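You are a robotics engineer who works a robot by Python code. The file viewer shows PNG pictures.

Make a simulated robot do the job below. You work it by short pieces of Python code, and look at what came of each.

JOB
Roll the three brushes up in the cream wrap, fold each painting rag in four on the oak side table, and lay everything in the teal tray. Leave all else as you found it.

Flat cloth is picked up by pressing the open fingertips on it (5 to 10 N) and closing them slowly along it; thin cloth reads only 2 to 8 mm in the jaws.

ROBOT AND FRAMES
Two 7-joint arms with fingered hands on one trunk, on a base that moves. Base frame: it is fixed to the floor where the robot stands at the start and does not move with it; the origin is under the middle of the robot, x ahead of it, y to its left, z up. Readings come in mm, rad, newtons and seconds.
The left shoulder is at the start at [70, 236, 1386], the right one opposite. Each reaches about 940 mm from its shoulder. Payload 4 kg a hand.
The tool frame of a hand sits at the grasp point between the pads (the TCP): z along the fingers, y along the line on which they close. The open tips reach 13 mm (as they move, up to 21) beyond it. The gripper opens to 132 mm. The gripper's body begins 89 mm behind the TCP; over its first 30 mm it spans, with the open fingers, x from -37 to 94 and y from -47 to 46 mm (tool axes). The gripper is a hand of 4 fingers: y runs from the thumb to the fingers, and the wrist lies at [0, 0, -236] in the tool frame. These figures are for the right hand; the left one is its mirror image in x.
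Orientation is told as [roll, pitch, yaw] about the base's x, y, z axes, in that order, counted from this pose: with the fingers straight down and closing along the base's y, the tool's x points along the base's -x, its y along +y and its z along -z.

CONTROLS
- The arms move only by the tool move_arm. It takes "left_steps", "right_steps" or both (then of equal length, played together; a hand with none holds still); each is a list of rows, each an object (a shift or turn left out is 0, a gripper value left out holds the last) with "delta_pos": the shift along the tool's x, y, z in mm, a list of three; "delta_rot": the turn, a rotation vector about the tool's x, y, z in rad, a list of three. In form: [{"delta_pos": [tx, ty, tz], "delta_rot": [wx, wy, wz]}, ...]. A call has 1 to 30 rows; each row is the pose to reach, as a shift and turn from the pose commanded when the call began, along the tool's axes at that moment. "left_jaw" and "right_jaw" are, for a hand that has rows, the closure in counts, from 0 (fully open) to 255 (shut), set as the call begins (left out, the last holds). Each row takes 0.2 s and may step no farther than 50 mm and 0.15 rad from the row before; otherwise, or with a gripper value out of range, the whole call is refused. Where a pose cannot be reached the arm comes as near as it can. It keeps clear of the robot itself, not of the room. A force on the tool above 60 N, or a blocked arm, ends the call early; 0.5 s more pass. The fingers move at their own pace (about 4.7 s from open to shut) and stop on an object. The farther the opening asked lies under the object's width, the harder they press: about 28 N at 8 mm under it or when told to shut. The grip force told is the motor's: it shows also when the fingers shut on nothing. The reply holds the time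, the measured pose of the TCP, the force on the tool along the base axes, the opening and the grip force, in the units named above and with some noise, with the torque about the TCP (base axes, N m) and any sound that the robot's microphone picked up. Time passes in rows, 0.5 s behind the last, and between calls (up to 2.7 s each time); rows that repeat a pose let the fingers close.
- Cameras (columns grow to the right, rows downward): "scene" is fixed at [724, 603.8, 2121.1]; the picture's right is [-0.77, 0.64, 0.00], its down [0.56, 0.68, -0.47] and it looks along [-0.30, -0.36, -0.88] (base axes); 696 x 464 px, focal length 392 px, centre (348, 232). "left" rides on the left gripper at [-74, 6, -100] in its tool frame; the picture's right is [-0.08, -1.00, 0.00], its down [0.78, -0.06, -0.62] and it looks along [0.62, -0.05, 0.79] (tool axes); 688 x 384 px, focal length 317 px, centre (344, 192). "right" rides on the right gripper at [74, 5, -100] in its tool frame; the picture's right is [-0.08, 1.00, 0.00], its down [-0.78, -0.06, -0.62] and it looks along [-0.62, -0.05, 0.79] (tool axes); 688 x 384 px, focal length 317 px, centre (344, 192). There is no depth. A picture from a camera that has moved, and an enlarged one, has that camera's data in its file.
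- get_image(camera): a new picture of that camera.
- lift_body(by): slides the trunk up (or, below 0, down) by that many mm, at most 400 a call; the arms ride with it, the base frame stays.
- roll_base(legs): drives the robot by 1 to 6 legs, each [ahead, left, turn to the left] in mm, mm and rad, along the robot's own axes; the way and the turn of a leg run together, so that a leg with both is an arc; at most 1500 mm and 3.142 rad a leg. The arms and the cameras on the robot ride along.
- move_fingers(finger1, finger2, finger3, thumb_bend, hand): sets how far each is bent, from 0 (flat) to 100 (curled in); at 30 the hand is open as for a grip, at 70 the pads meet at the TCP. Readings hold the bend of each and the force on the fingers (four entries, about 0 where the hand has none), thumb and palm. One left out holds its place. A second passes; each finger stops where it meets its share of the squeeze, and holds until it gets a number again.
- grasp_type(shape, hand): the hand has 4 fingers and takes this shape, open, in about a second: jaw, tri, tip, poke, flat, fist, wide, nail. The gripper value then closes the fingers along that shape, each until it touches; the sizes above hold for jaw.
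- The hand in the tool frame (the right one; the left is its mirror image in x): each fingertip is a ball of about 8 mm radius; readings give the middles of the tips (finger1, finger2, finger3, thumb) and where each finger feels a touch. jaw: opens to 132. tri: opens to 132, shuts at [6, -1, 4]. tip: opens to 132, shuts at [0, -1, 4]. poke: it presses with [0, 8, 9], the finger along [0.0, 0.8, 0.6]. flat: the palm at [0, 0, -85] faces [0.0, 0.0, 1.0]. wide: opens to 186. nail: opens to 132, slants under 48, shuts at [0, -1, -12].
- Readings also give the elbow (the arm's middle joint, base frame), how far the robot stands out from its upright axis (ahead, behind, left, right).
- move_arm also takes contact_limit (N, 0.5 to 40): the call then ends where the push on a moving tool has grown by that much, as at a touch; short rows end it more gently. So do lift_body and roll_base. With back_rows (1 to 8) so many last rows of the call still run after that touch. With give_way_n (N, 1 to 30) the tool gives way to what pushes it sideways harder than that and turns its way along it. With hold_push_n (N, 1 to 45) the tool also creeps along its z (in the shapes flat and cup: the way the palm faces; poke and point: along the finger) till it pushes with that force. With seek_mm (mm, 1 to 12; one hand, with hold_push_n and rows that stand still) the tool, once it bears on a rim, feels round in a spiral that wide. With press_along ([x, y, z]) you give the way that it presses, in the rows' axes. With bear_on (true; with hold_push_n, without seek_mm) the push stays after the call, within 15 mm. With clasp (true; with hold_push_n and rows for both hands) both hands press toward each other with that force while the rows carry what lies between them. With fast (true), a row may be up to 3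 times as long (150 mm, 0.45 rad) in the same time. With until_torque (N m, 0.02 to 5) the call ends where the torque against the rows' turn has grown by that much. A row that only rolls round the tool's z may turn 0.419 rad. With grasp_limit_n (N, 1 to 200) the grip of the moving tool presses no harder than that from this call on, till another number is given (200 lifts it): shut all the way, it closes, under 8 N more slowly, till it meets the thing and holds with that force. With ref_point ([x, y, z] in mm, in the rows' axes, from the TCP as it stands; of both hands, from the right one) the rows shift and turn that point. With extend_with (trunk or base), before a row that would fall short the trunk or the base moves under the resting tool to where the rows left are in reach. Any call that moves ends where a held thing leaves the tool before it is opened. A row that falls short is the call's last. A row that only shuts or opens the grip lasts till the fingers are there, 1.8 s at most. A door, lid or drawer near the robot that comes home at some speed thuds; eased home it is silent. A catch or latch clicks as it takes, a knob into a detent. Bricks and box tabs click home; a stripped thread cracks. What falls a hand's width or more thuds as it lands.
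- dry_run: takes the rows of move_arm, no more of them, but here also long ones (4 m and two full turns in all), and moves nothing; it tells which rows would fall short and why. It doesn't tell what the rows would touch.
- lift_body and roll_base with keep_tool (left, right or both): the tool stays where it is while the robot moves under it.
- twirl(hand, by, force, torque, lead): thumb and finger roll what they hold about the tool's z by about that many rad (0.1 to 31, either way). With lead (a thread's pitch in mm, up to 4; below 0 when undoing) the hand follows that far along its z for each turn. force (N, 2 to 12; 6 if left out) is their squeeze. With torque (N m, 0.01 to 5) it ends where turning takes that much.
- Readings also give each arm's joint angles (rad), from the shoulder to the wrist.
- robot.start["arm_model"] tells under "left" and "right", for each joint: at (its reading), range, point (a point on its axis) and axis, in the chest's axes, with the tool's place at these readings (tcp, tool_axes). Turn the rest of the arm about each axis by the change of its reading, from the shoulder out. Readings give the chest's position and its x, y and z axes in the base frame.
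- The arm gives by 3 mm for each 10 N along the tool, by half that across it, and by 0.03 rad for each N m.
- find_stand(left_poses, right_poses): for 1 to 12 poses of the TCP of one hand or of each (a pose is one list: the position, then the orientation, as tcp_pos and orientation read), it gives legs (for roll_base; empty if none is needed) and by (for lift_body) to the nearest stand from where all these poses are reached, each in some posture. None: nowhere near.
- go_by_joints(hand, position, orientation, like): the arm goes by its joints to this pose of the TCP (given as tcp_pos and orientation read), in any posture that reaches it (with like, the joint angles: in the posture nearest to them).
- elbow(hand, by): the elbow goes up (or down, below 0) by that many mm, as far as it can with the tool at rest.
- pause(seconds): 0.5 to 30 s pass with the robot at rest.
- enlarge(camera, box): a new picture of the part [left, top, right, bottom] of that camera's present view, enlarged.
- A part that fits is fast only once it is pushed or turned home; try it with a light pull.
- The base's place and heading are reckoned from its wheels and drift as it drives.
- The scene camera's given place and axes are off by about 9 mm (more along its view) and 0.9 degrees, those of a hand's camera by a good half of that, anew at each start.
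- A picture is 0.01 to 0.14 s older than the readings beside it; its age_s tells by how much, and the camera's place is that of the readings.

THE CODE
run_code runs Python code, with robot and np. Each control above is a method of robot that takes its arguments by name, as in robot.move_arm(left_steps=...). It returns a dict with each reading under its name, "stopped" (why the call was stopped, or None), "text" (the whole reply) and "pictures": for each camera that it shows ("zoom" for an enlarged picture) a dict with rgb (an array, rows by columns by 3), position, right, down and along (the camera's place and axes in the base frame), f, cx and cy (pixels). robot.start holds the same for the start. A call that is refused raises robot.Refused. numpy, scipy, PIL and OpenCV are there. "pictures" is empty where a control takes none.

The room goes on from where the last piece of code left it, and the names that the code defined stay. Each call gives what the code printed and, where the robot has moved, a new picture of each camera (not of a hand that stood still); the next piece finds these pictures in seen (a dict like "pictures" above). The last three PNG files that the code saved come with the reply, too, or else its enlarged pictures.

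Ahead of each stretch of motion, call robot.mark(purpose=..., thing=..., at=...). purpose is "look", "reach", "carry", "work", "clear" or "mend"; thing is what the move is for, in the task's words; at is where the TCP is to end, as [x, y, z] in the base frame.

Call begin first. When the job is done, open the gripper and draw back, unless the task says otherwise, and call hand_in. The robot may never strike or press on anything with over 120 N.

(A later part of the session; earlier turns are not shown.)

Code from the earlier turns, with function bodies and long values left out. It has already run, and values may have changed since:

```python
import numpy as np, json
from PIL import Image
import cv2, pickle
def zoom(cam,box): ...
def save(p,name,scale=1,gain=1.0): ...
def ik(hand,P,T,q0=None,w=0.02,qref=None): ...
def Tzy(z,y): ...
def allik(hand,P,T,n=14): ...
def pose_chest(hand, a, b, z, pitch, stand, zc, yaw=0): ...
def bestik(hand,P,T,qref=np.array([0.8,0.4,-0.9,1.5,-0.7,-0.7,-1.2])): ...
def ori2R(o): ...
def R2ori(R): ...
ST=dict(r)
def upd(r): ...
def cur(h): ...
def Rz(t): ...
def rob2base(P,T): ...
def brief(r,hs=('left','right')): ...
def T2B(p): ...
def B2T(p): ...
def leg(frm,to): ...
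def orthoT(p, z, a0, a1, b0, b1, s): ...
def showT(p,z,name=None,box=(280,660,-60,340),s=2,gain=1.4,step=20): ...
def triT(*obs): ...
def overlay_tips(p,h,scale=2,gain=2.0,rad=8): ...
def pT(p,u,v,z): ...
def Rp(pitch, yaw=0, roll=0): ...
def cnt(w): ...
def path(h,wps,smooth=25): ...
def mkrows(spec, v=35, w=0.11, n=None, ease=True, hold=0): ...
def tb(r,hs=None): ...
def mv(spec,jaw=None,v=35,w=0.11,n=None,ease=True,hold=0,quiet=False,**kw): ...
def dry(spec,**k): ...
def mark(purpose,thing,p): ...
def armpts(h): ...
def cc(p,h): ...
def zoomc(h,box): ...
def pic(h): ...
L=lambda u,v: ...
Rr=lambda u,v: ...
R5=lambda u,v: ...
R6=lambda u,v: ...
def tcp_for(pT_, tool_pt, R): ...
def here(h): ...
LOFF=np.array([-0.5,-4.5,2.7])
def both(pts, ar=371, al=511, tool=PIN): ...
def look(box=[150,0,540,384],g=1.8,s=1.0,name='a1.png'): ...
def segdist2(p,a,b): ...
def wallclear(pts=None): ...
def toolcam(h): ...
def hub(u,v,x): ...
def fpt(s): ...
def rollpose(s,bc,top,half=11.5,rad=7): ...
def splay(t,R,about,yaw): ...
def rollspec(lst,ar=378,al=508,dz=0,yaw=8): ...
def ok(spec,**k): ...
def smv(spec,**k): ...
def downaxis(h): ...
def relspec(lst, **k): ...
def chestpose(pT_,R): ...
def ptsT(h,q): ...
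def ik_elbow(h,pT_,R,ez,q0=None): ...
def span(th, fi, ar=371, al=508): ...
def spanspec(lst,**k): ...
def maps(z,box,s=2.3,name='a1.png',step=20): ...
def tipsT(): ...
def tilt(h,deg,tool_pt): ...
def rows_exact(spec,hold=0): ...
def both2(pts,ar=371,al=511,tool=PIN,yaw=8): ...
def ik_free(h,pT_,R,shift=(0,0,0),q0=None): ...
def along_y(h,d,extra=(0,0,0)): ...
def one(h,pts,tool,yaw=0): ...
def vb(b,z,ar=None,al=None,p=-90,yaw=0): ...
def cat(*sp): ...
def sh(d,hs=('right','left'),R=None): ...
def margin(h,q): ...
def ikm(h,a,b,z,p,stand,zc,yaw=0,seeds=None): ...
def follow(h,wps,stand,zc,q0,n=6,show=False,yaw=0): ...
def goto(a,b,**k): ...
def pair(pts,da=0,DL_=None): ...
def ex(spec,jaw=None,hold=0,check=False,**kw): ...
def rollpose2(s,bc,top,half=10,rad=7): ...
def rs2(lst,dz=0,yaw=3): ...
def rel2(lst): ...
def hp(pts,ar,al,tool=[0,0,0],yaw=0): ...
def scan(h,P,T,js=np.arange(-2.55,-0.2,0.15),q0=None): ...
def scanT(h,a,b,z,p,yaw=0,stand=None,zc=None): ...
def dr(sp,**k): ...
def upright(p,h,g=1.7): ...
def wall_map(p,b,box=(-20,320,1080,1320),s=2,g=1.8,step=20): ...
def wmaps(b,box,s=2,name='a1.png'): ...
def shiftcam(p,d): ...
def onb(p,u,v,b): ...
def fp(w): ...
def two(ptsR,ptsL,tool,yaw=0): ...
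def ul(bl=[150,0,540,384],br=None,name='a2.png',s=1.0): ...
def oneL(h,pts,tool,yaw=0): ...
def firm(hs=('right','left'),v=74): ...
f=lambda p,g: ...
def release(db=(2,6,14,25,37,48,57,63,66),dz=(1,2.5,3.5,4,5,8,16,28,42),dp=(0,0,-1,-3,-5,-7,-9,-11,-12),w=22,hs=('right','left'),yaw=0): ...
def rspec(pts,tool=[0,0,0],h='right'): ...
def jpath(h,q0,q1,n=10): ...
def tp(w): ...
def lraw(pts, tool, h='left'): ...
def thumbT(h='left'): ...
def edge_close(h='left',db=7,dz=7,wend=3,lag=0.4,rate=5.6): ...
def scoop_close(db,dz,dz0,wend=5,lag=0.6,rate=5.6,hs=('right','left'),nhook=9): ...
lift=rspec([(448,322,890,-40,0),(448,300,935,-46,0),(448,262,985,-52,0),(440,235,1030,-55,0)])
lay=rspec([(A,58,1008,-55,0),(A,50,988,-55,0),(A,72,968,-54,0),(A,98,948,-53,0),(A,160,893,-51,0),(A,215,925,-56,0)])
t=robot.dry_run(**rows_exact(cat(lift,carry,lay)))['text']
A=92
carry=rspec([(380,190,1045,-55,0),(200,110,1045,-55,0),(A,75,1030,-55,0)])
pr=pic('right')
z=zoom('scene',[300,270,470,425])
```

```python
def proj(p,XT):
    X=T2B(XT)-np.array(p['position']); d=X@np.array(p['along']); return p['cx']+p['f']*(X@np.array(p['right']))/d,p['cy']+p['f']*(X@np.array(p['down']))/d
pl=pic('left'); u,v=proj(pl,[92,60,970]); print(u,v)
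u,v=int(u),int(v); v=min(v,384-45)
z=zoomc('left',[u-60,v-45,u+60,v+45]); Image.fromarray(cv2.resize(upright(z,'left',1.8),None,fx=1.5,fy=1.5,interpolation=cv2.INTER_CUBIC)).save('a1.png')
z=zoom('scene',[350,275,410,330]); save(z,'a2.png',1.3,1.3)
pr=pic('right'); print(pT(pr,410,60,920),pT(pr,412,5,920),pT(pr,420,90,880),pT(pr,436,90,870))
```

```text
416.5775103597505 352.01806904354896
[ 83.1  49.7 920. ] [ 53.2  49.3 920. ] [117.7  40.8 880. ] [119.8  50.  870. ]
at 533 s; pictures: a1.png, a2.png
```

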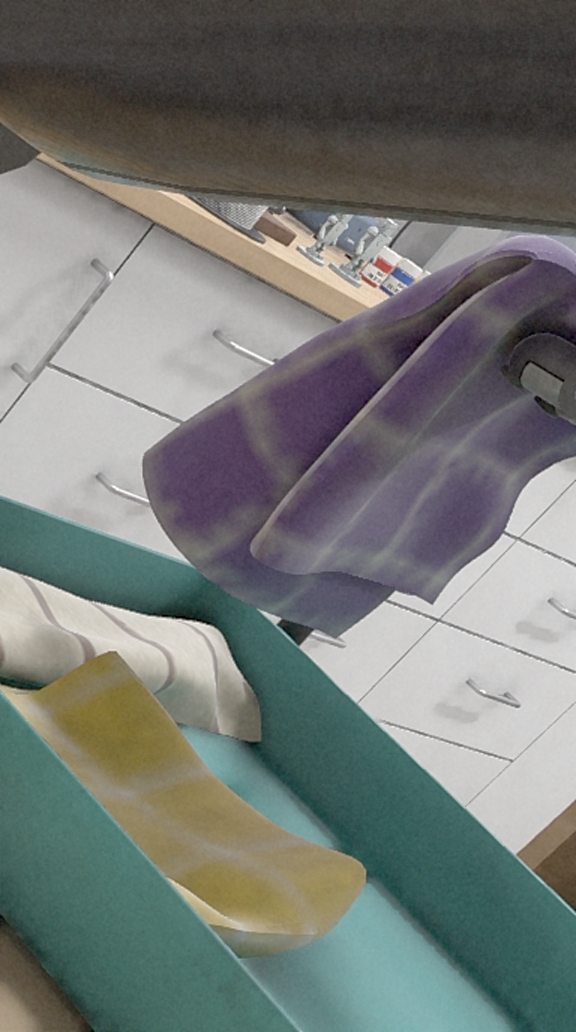

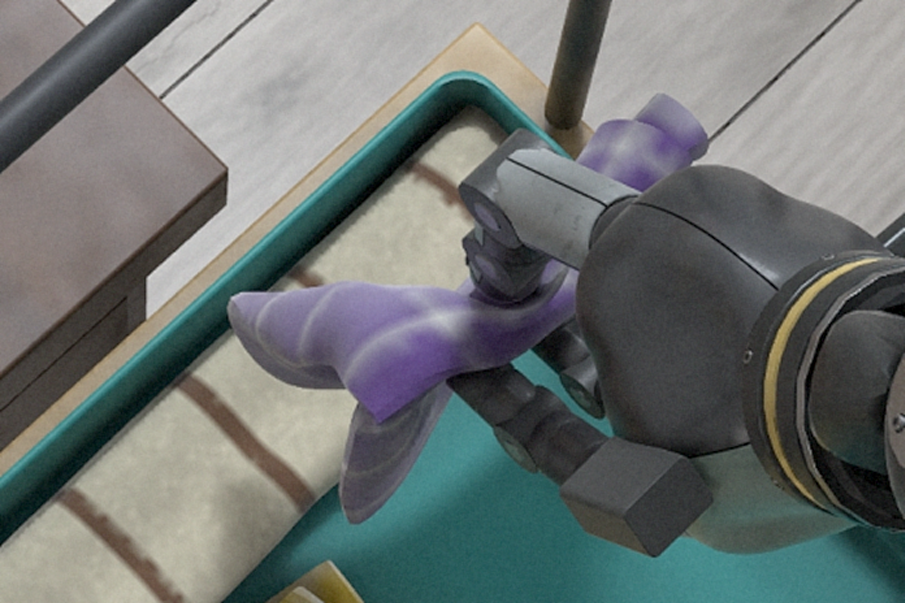

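```python
zs=zoom('scene',[350,275,410,330])
for uv in[(665,95),(705,150),(232,300),(350,520),(378,418)]:
    print(uv,[pT(zs,uv[0]/1.3,uv[1]/1.3,z-29) for z in(1030,980,930)])
print('thumb',pT(zs,515/1.3,285/1.3,1036-29))
pr=pic('right'); showT(pr,905,'a1.png',box=(-20,260,-20,300),s=2.5,gain=1.6)
```

```text
(665, 95) [array([  37.9,   48.3, 1001. ]), array([ 20.2,  38.9, 951. ]), array([  2.5,  29.4, 901. ])]
(705, 150) [array([  41. ,   66.9, 1001. ]), array([ 23.5,  58.3, 951. ]), array([  5.9,  49.6, 901. ])]
(232, 300) [array([ 166.5,   12.2, 1001. ]), array([154.6,   1.1, 951. ]), array([142.7, -10. , 901. ])]
(350, 520) [array([ 183.7,   76.9, 1001. ]), array([172.6,  68.7, 951. ]), array([161.4,  60.5, 901. ])]
(378, 418) [array([ 159.4,   61.9, 1001. ]), array([147.2,  53. , 951. ]), array([134.9,  44.2, 901. ])]
thumb [ 108.4   60.9 1007. ]
at 533 s; pictures: a1.png
```

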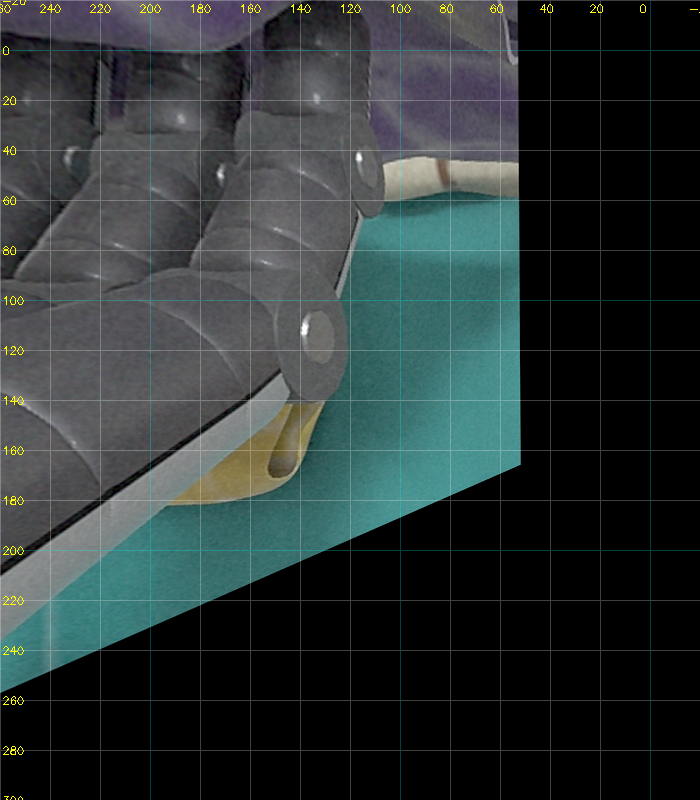

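```python
A=96
lay=rspec([(A,66,1008,-55,0),(A,64,992,-55,0),(A,85,973,-54,0),(A,110,951,-53,0),(A,163,895,-51,0)])
mark('carry','purple painting rag',[A,163,895])
smv(lay,v=13,w=0.1)
z=zoom('scene',[320,275,440,395]); showT(z,835,'a3.png',box=(0,310,-40,230),s=3)
pl=pic('left'); u,v=proj(pl,[96,110,890]); u,v=int(u),int(v); v=min(v,384-40)
z=zoomc('left',[u-50,v-40,u+50,v+40]); Image.fromarray(cv2.resize(upright(z,'left',1.8),None,fx=1.3,fy=1.3,interpolation=cv2.INTER_CUBIC)).save('a1.png')
```

```text
right t=536.4 T=[ 95.3 163.5 894.2] pitch=-51.1 F=[-0.6 -0.2  0.2] w=12.9 g=0.0 ff=[0.0, 0.0, 0.1, 0.0, 0.0, 0.1] q=[ 1.74  1.02 -2.14  1.66 -0.58 -0.35 -1.  ] el=[ -52.  576. 1261.]
at 536 s; pictures: scene, right, a3.png, a1.png
```

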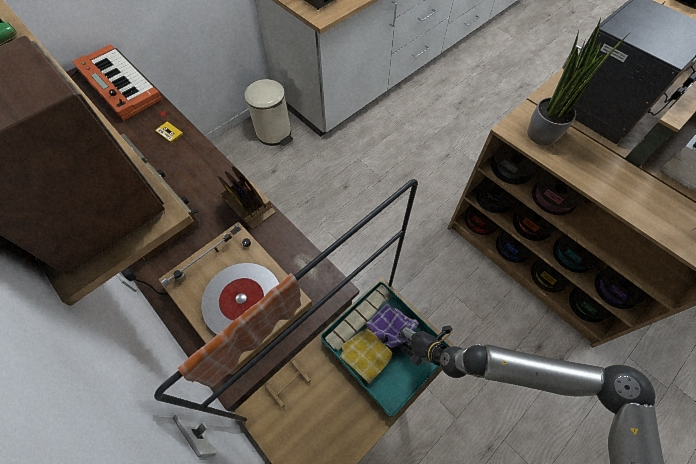

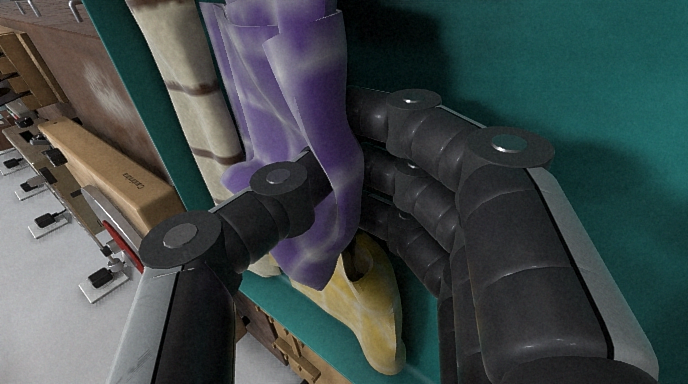

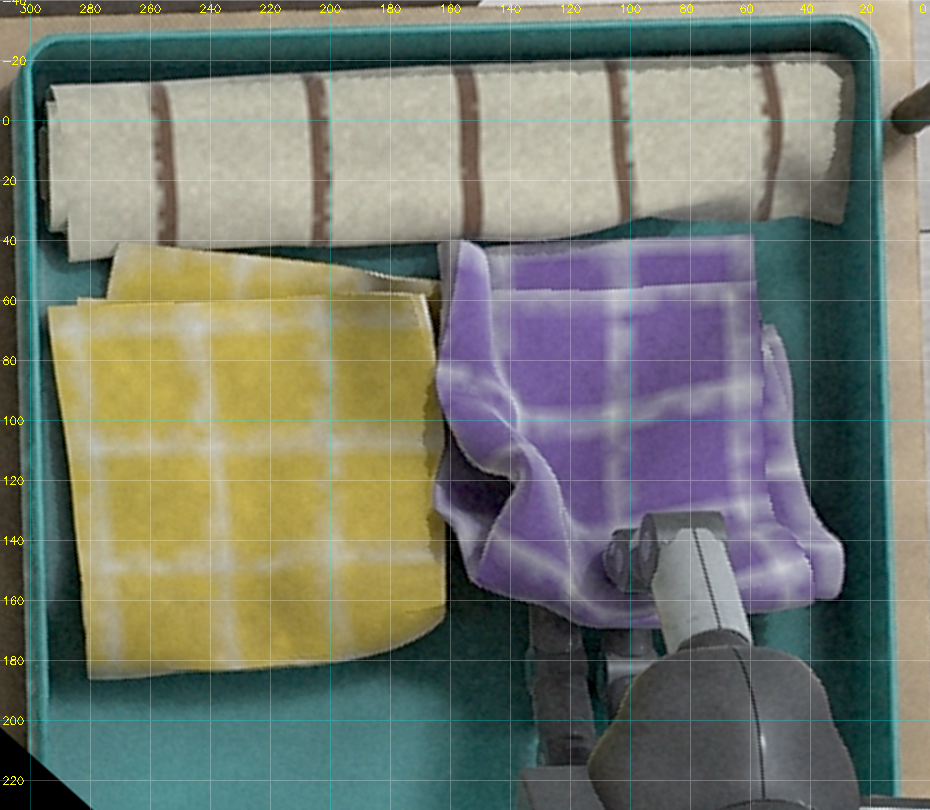

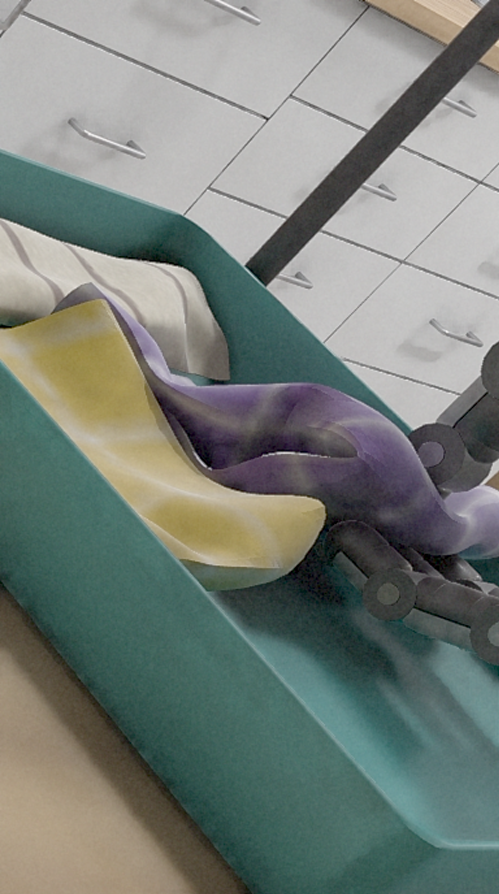

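```python
z=zoom('scene',[362,298,422,352]); showT(z,838,'a3.png',box=(10,190,20,190),s=5.5)
z=zoomc('right',[180,0,420,300]); Image.fromarray(cv2.resize(upright(z,'right'),None,fx=1.6,fy=1.6,interpolation=cv2.INTER_CUBIC)).save('a2.png')
```

```text
at 536 s; pictures: a3.png, a2.png
```

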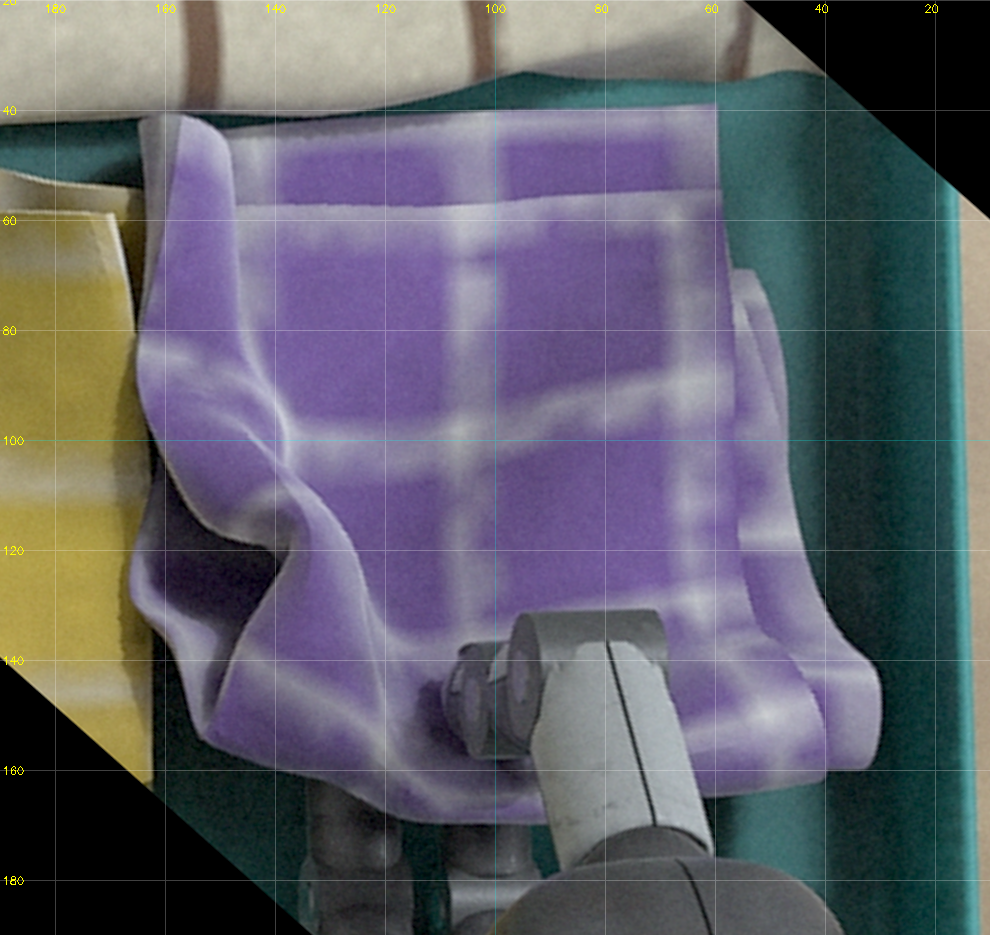

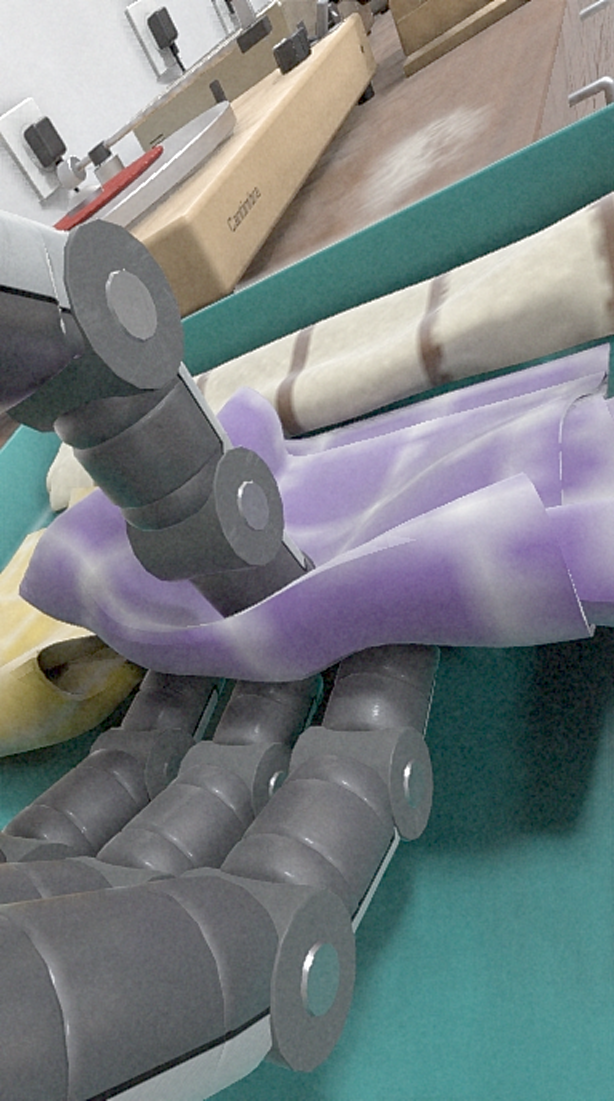

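```python
mark('mend','purple painting rag',[96,183,893])
up=rspec([(96,150,925,-52,0),(98,115,970,-54,0),(102,85,1012,-55,0),(106,58,1022,-55,0)])
smv(up,v=18,w=0.1)
pl=pic('left'); u,v=proj(pl,[100,50,965]); u,v=int(u),int(v); v=min(v,384-45)
z=zoomc('left',[u-60,v-45,u+60,v+45]); Image.fromarray(cv2.resize(upright(z,'left',1.8),None,fx=1.5,fy=1.5,interpolation=cv2.INTER_CUBIC)).save('a1.png')
z=zoom('scene',[345,275,405,330]); save(z,'a2.png',1.3,1.3)
```

```text
right t=539.3 T=[ 106.9   57.6 1023.1] pitch=-55.0 F=[-0.4  0.   0.2] w=12.9 g=0.1 ff=[0.0, 0.0, 0.0, 0.1, 0.0, 0.1] q=[ 1.88  0.72 -2.04  1.18 -0.87  0.01 -1.02] el=[  25.  511. 1314.]
at 540 s; pictures: scene, right, a1.png, a2.png
```

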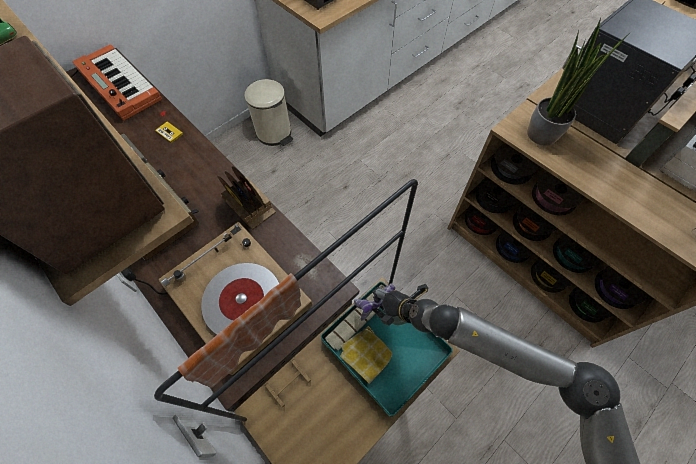

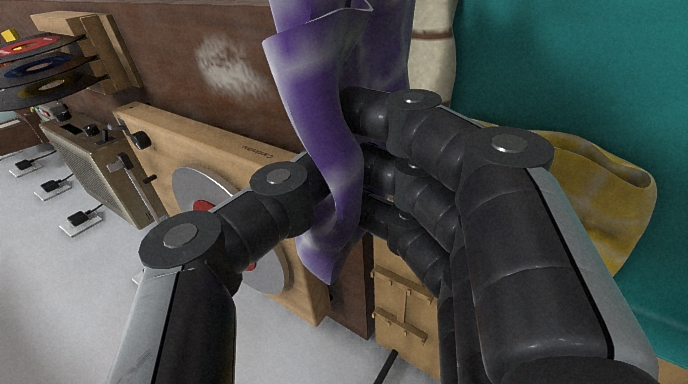

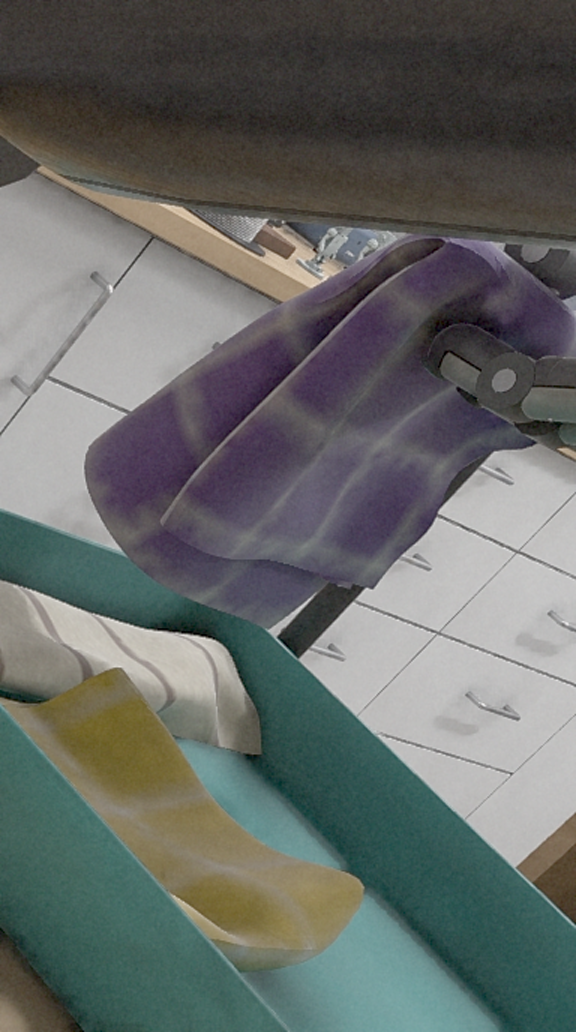

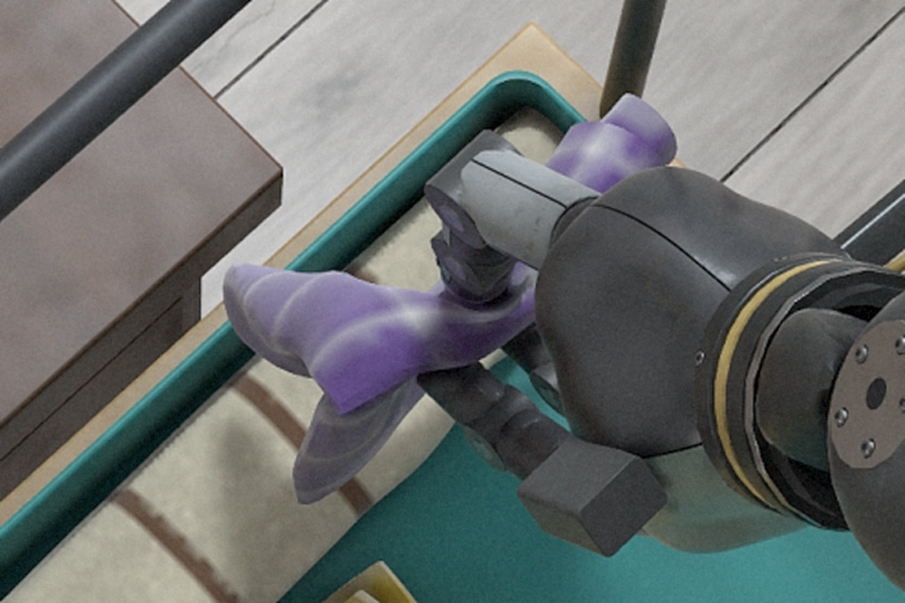

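```python
lay=rspec([(106,44,1008,-49,0),(106,42,993,-46,0),(104,62,967,-45,0),(101,110,937,-48,0),(98,160,905,-50,0),(96,183,893,-51,0)])
print(dr(cat(lay,rspec([(96,235,926,-56,0)])),v=15))
smv(lay,v=13,w=0.1)
z=zoom('scene',[335,285,440,385]); showT(z,838,'a3.png',box=(0,260,-30,230),s=3.8)
pl=pic('left'); u,v=proj(pl,[96,120,890]); u,v=int(u),int(v); v=min(v,384-40)
z=zoomc('left',[u-50,v-40,u+50,v+40]); Image.fromarray(cv2.resize(upright(z,'left',1.8),None,fx=1.3,fy=1.3,interpolation=cv2.INTER_CUBIC)).save('a1.png')
z=zoomc('right',[180,0,420,300]); Image.fromarray(cv2.resize(upright(z,'right'),None,fx=1.3,fy=1.3,interpolation=cv2.INTER_CUBIC)).save('a2.png')
```

```text
every row is in reach
right t=543.6 T=[ 95.7 183.5 892.2] pitch=-50.9 F=[-0.6 -0.6  0.2] w=12.9 g=0.2 ff=[0.1, 0.0, 0.1, 0.0, 0.0, 0.1] q=[ 1.76  1.07 -2.16  1.74 -0.58 -0.39 -1.01] el=[ -61.  590. 1260.]
at 544 s; pictures: scene, right, a3.png, a1.png, a2.png
```

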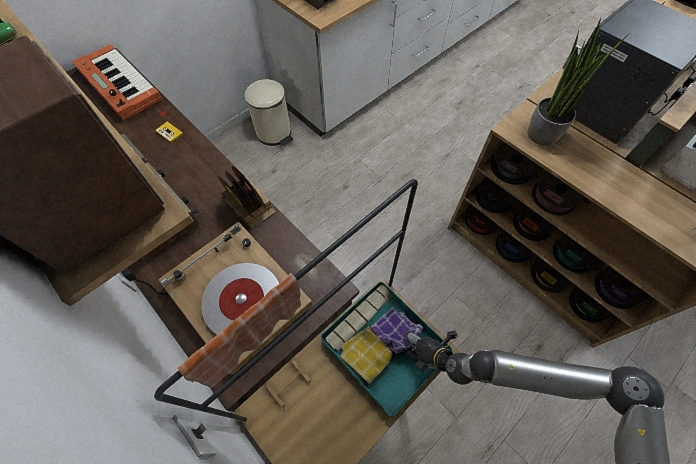

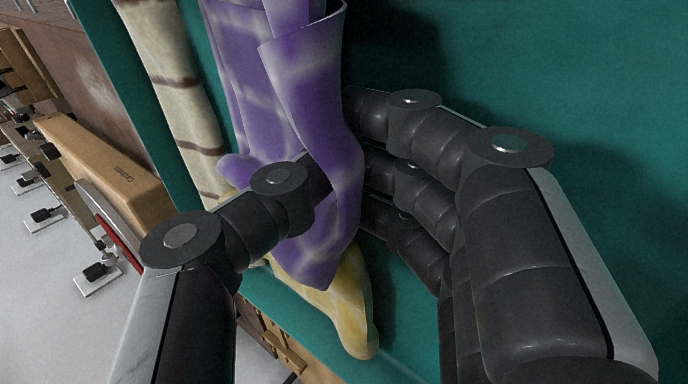

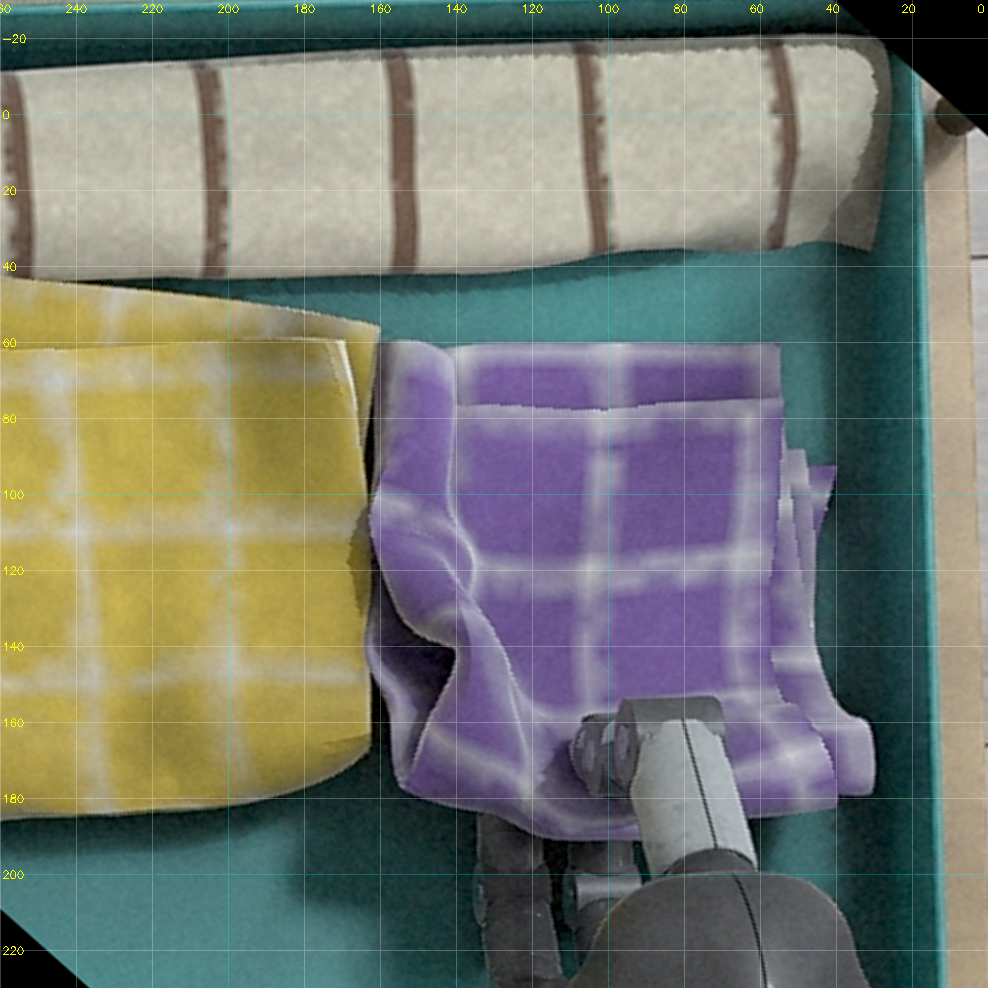

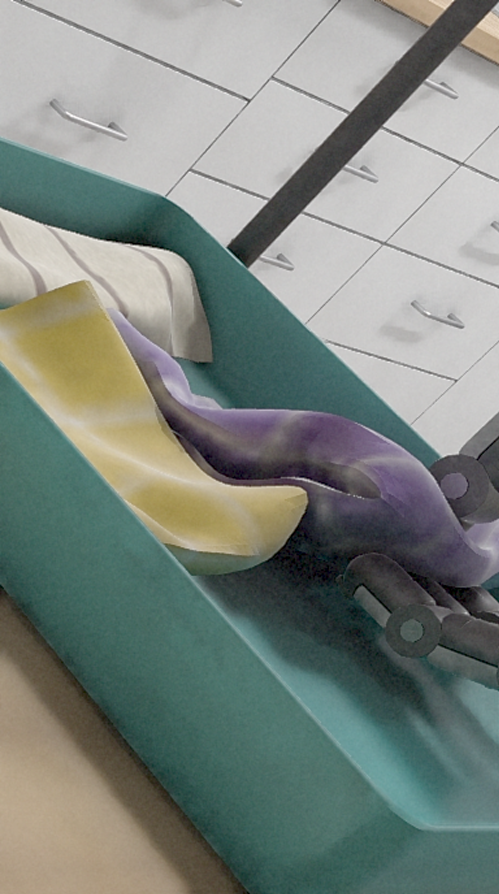

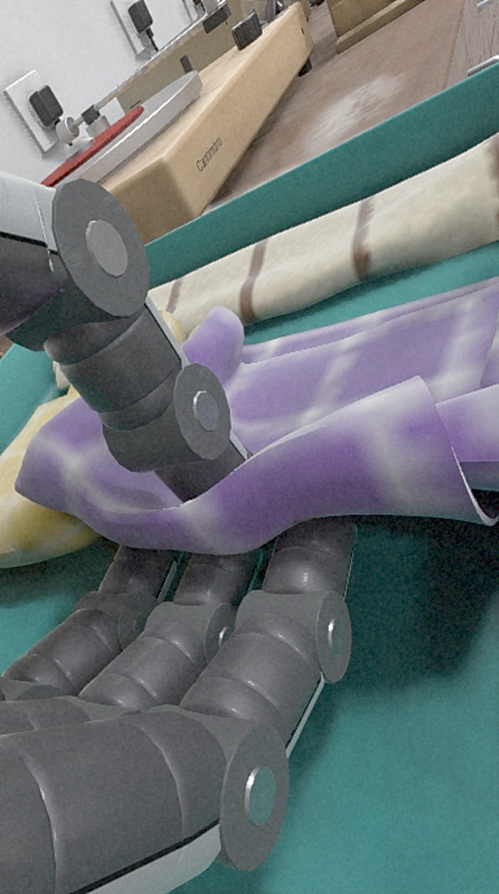

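```python
def toolpt(u,v,x):
    o=np.array([74,5,-100.]); d=np.array([-0.62,-0.05,0.79])+(u-344)/317*np.array([-0.08,1,0])+(v-192)/317*np.array([-0.78,-0.06,-0.62])
    return (o+d*(x-o[0])/d[0]).round(1)
K={'w13':[toolpt(413,98,33),toolpt(510,143,34)],'w23':[toolpt(453,97,33),toolpt(548,145,34)],'w64':[toolpt(518,96,33),toolpt(618,153,34)]}
print(K,'thumb',toolpt(278,178,11),toolpt(180,236,12))
def kn(b,z,p,k):
    p=np.radians(-p); return [(round(b+q[1]*np.sin(p)-q[2]*np.cos(p)),round(z-q[1]*np.cos(p)-q[2]*np.sin(p))) for q in K[k]]
print(kn(183,892,-51,'w13'),kn(217,897,-54,'w23'),kn(226,901,-55,'w23'),kn(235,925,-56,'w23'))
```

```text
{'w13': [array([33. , 23.7, -1.7]), array([ 34. ,  40.7, -34.5])], 'w23': [array([33. , 35.9, -3.3]), array([ 34. ,  48.4, -36.5])], 'w64': [array([33. , 54.6, -6.3]), array([ 34. ,  60.4, -41.6])]} thumb [ 11.  -23.3  -9.5] [ 12.  -47.  -36.5]
[(202, 878), (236, 893)] [(248, 879), (278, 898)] [(257, 883), (287, 903)] [(267, 908), (296, 928)]
at 544 s; pictures: none, as the robot has not moved
```

```python
mark('clear','purple painting rag',[96,214,940])
release(db=(2,6,12,19,25,29,30,30),dz=(1,2.5,3,5,10,20,34,48),dp=(0,0,-1,-3,-5,-8,-11,-14),w=24,hs=('right',))
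z=zoom('scene',[335,285,440,385]); showT(z,838,'a3.png',box=(0,260,-30,230),s=3.8)
pl=pic('left'); u,v=proj(pl,[96,120,890]); u,v=int(u),int(v); v=min(v,384-40)
z=zoomc('left',[u-50,v-40,u+50,v+40]); Image.fromarray(cv2.resize(upright(z,'left',1.8),None,fx=1.3,fy=1.3,interpolation=cv2.INTER_CUBIC)).save('a1.png')
z=zoomc('right',[150,0,450,300]); Image.fromarray(cv2.resize(upright(z,'right'),None,fx=1.3,fy=1.3,interpolation=cv2.INTER_CUBIC)).save('a2.png')
```

```text
right t=546.3 T=[ 95.1 212.8 939.6] pitch=-65.0 F=[-0.2 -0.3  0.2] w=25.2 g=0.1 ff=[0.1, 0.0, 0.1, 0.1, 0.1, 0.0] q=[ 1.9   1.02 -2.09  1.7  -0.98 -0.13 -0.9 ] el=[ -51.  581. 1294.]
at 546 s; pictures: scene, right, a3.png, a1.png, a2.png
```

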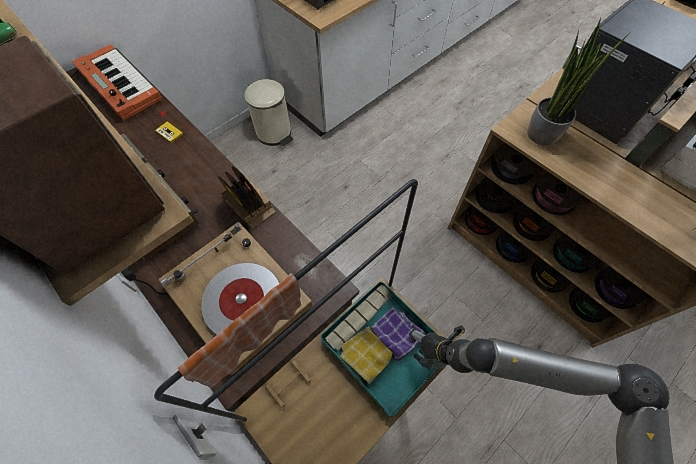

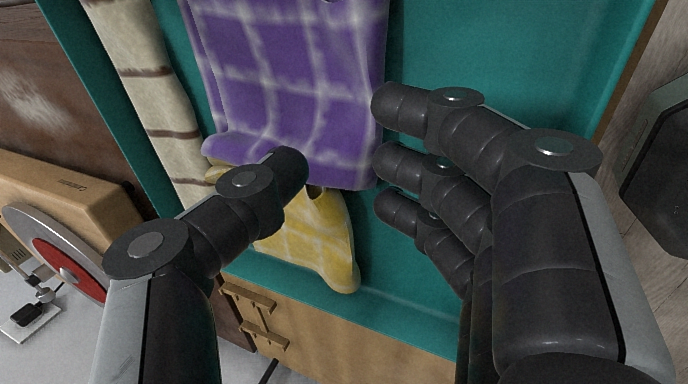

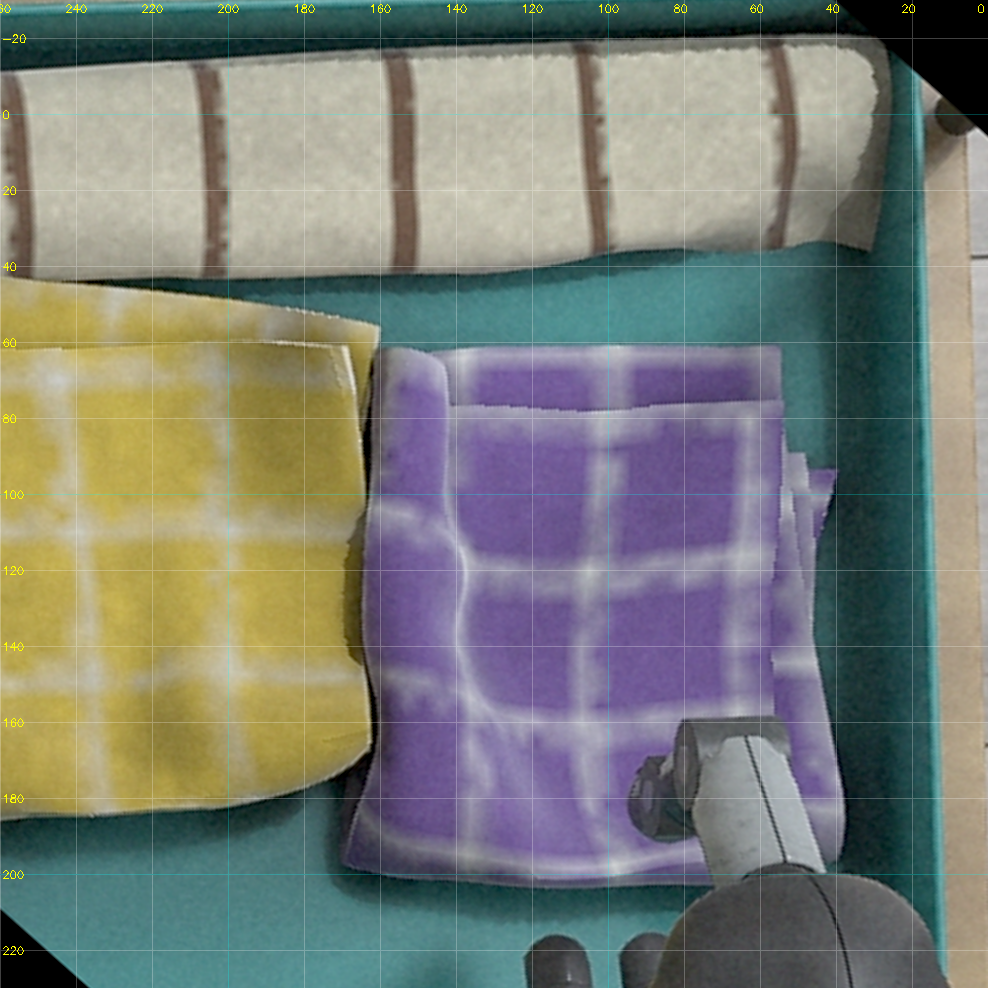

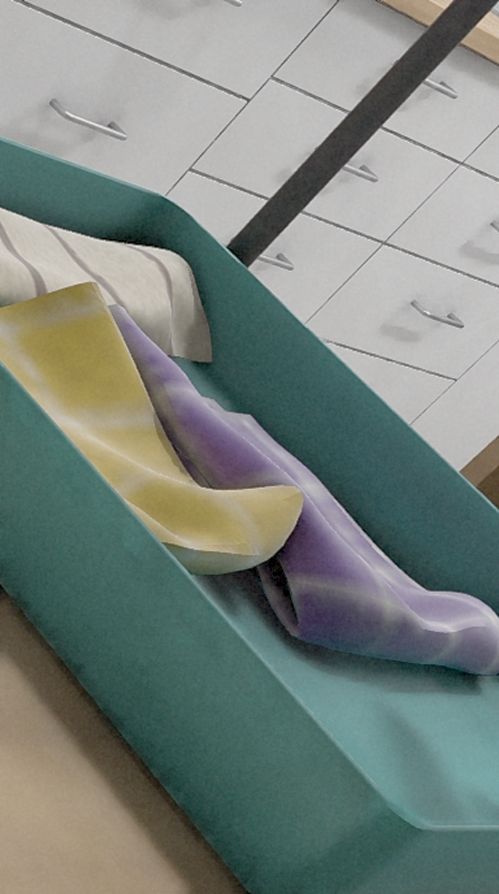

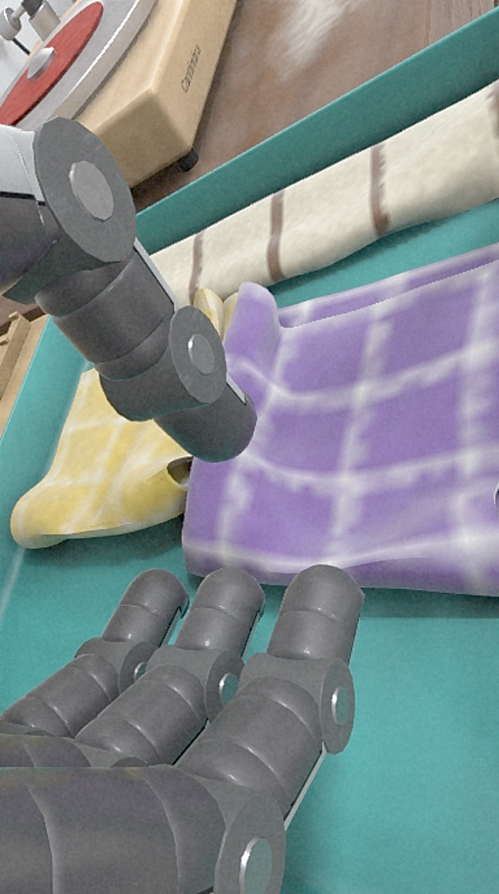

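```python
zr=zoomc('right',[180,110,320,220]); save(zr,'a2.png',1.6,1.6)
pl=pic('left'); u,v=proj(pl,[145,90,885]); u,v=int(u),int(v)
zl=zoomc('left',[u-45,v-28,u+45,v+28]); save(zl,'a1.png',1.6,1.8)
zs=zoom('scene',[358,312,402,348]); save(zs,'a3.png',1.4,1.3)
```

```text
at 546 s; pictures: a2.png, a1.png, a3.png
```

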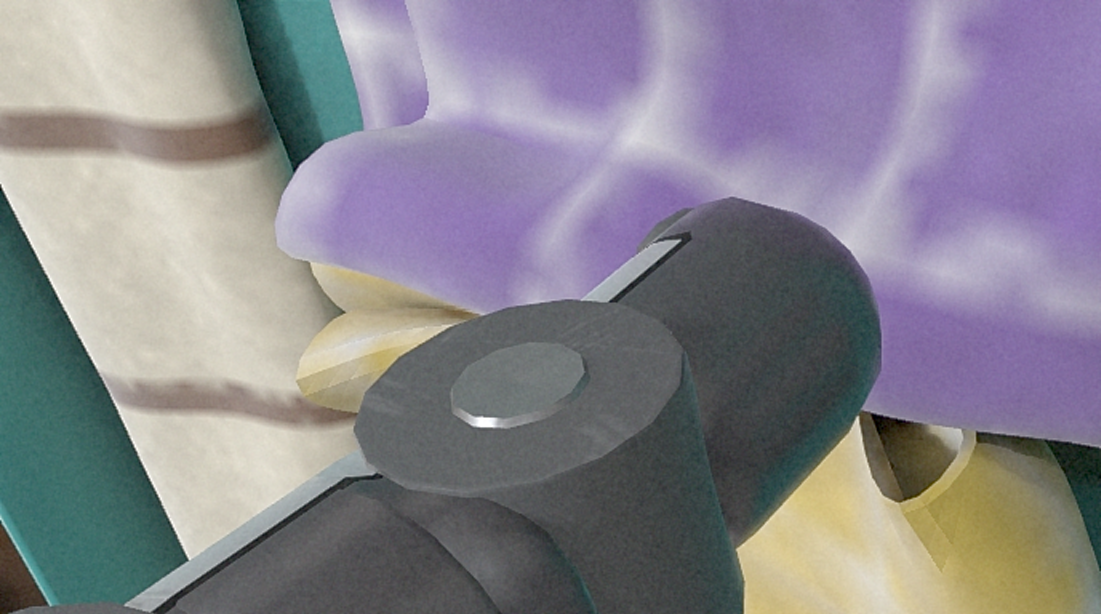

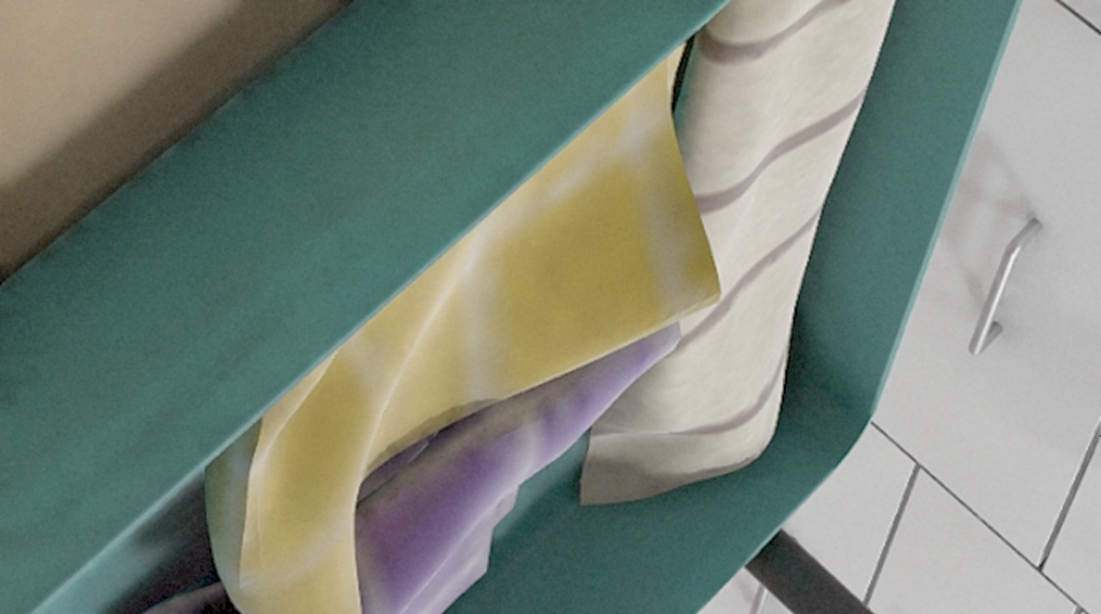

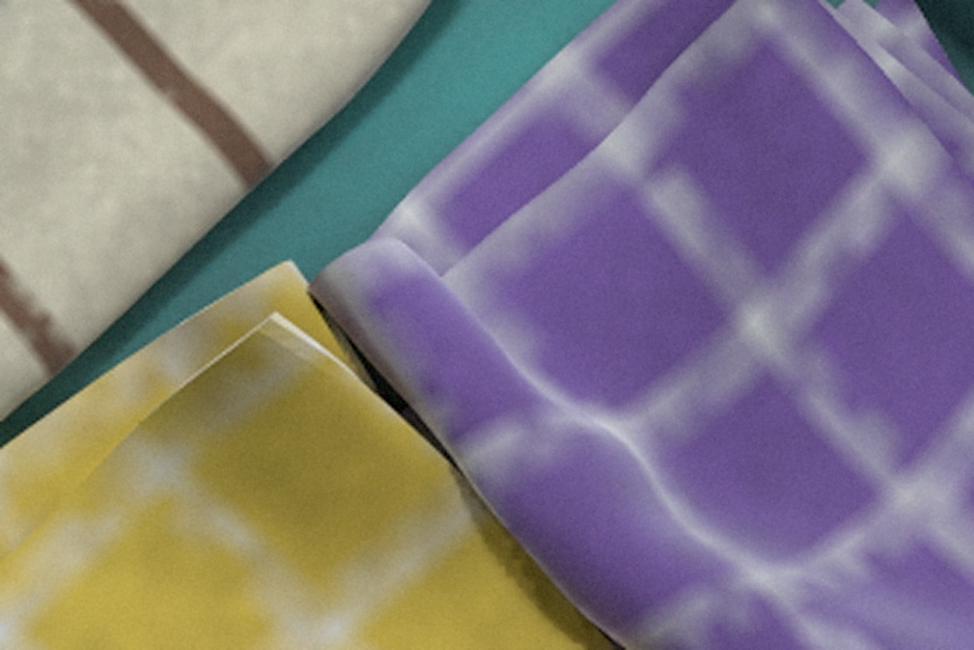

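```python
zl2=shiftcam(zl,-LOFF)
print('yellow',triT((zl2,718/1.6,295/1.6),(zr,300/1.6,380/1.6)))
print('purple',triT((zl2,678/1.6,335/1.6),(zr,278/1.6,240/1.6)))
for z in(870,880,890,900): print(z,pT(zr,300/1.6,380/1.6,z),pT(zr,278/1.6,240/1.6,z),pT(zs,272/1.4,315/1.4,z-29)-[15,0,0],pT(zs,340/1.4,262/1.4,z-29)-[15,0,0])
```

```text
yellow (array([156. ,  76.1, 902.3]), [0.0, 0.0])
purple (array([136.7,  76.5, 897.4]), [0.1, 0.1])
870 [189.2  29.3 870. ] [160.   38.1 870. ] [155.2  62.  841. ] [139.4  63.2 841. ]
880 [179.   43.8 880. ] [151.6  52.  880. ] [157.3  63.5 851. ] [141.6  64.7 851. ]
890 [168.7  58.3 890. ] [143.1  66.  890. ] [159.3  65.1 861. ] [143.8  66.2 861. ]
900 [158.4  72.8 900. ] [134.7  79.9 900. ] [161.4  66.6 871. ] [146.   67.8 871. ]
at 546 s; pictures: none, as the robot has not moved
```

```python
zs=zoom('scene',[160,260,320,400]); 
im1=wall_map(zs,27,box=(260,620,1270,1460),s=2.8,g=1.4); Image.fromarray(im1).save('a1.png'); save(zs,'a2.png',1.5,1.4)
R_=[(140,230,1010,-55),(260,240,1200,-25),(318,190,1335,-7),(322,115,1355,-4)]
L_=[(640,330,1040,-42),(570,270,1200,-25),(516,190,1335,-7),(514,115,1355,-4)]
sp=two(R_,L_,[0,0,0]); print(dr(sp,v=35))
print([ST[h+'_joint angles'] for h in('left','right')])
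```

```text
every row is in reach
[[2.021, 0.714, -2.129, 2.391, -1.157, -0.717, -0.007], [1.901, 1.016, -2.087, 1.695, -0.977, -0.134, -0.899]]
at 546 s; pictures: scene, a1.png, a2.png
```

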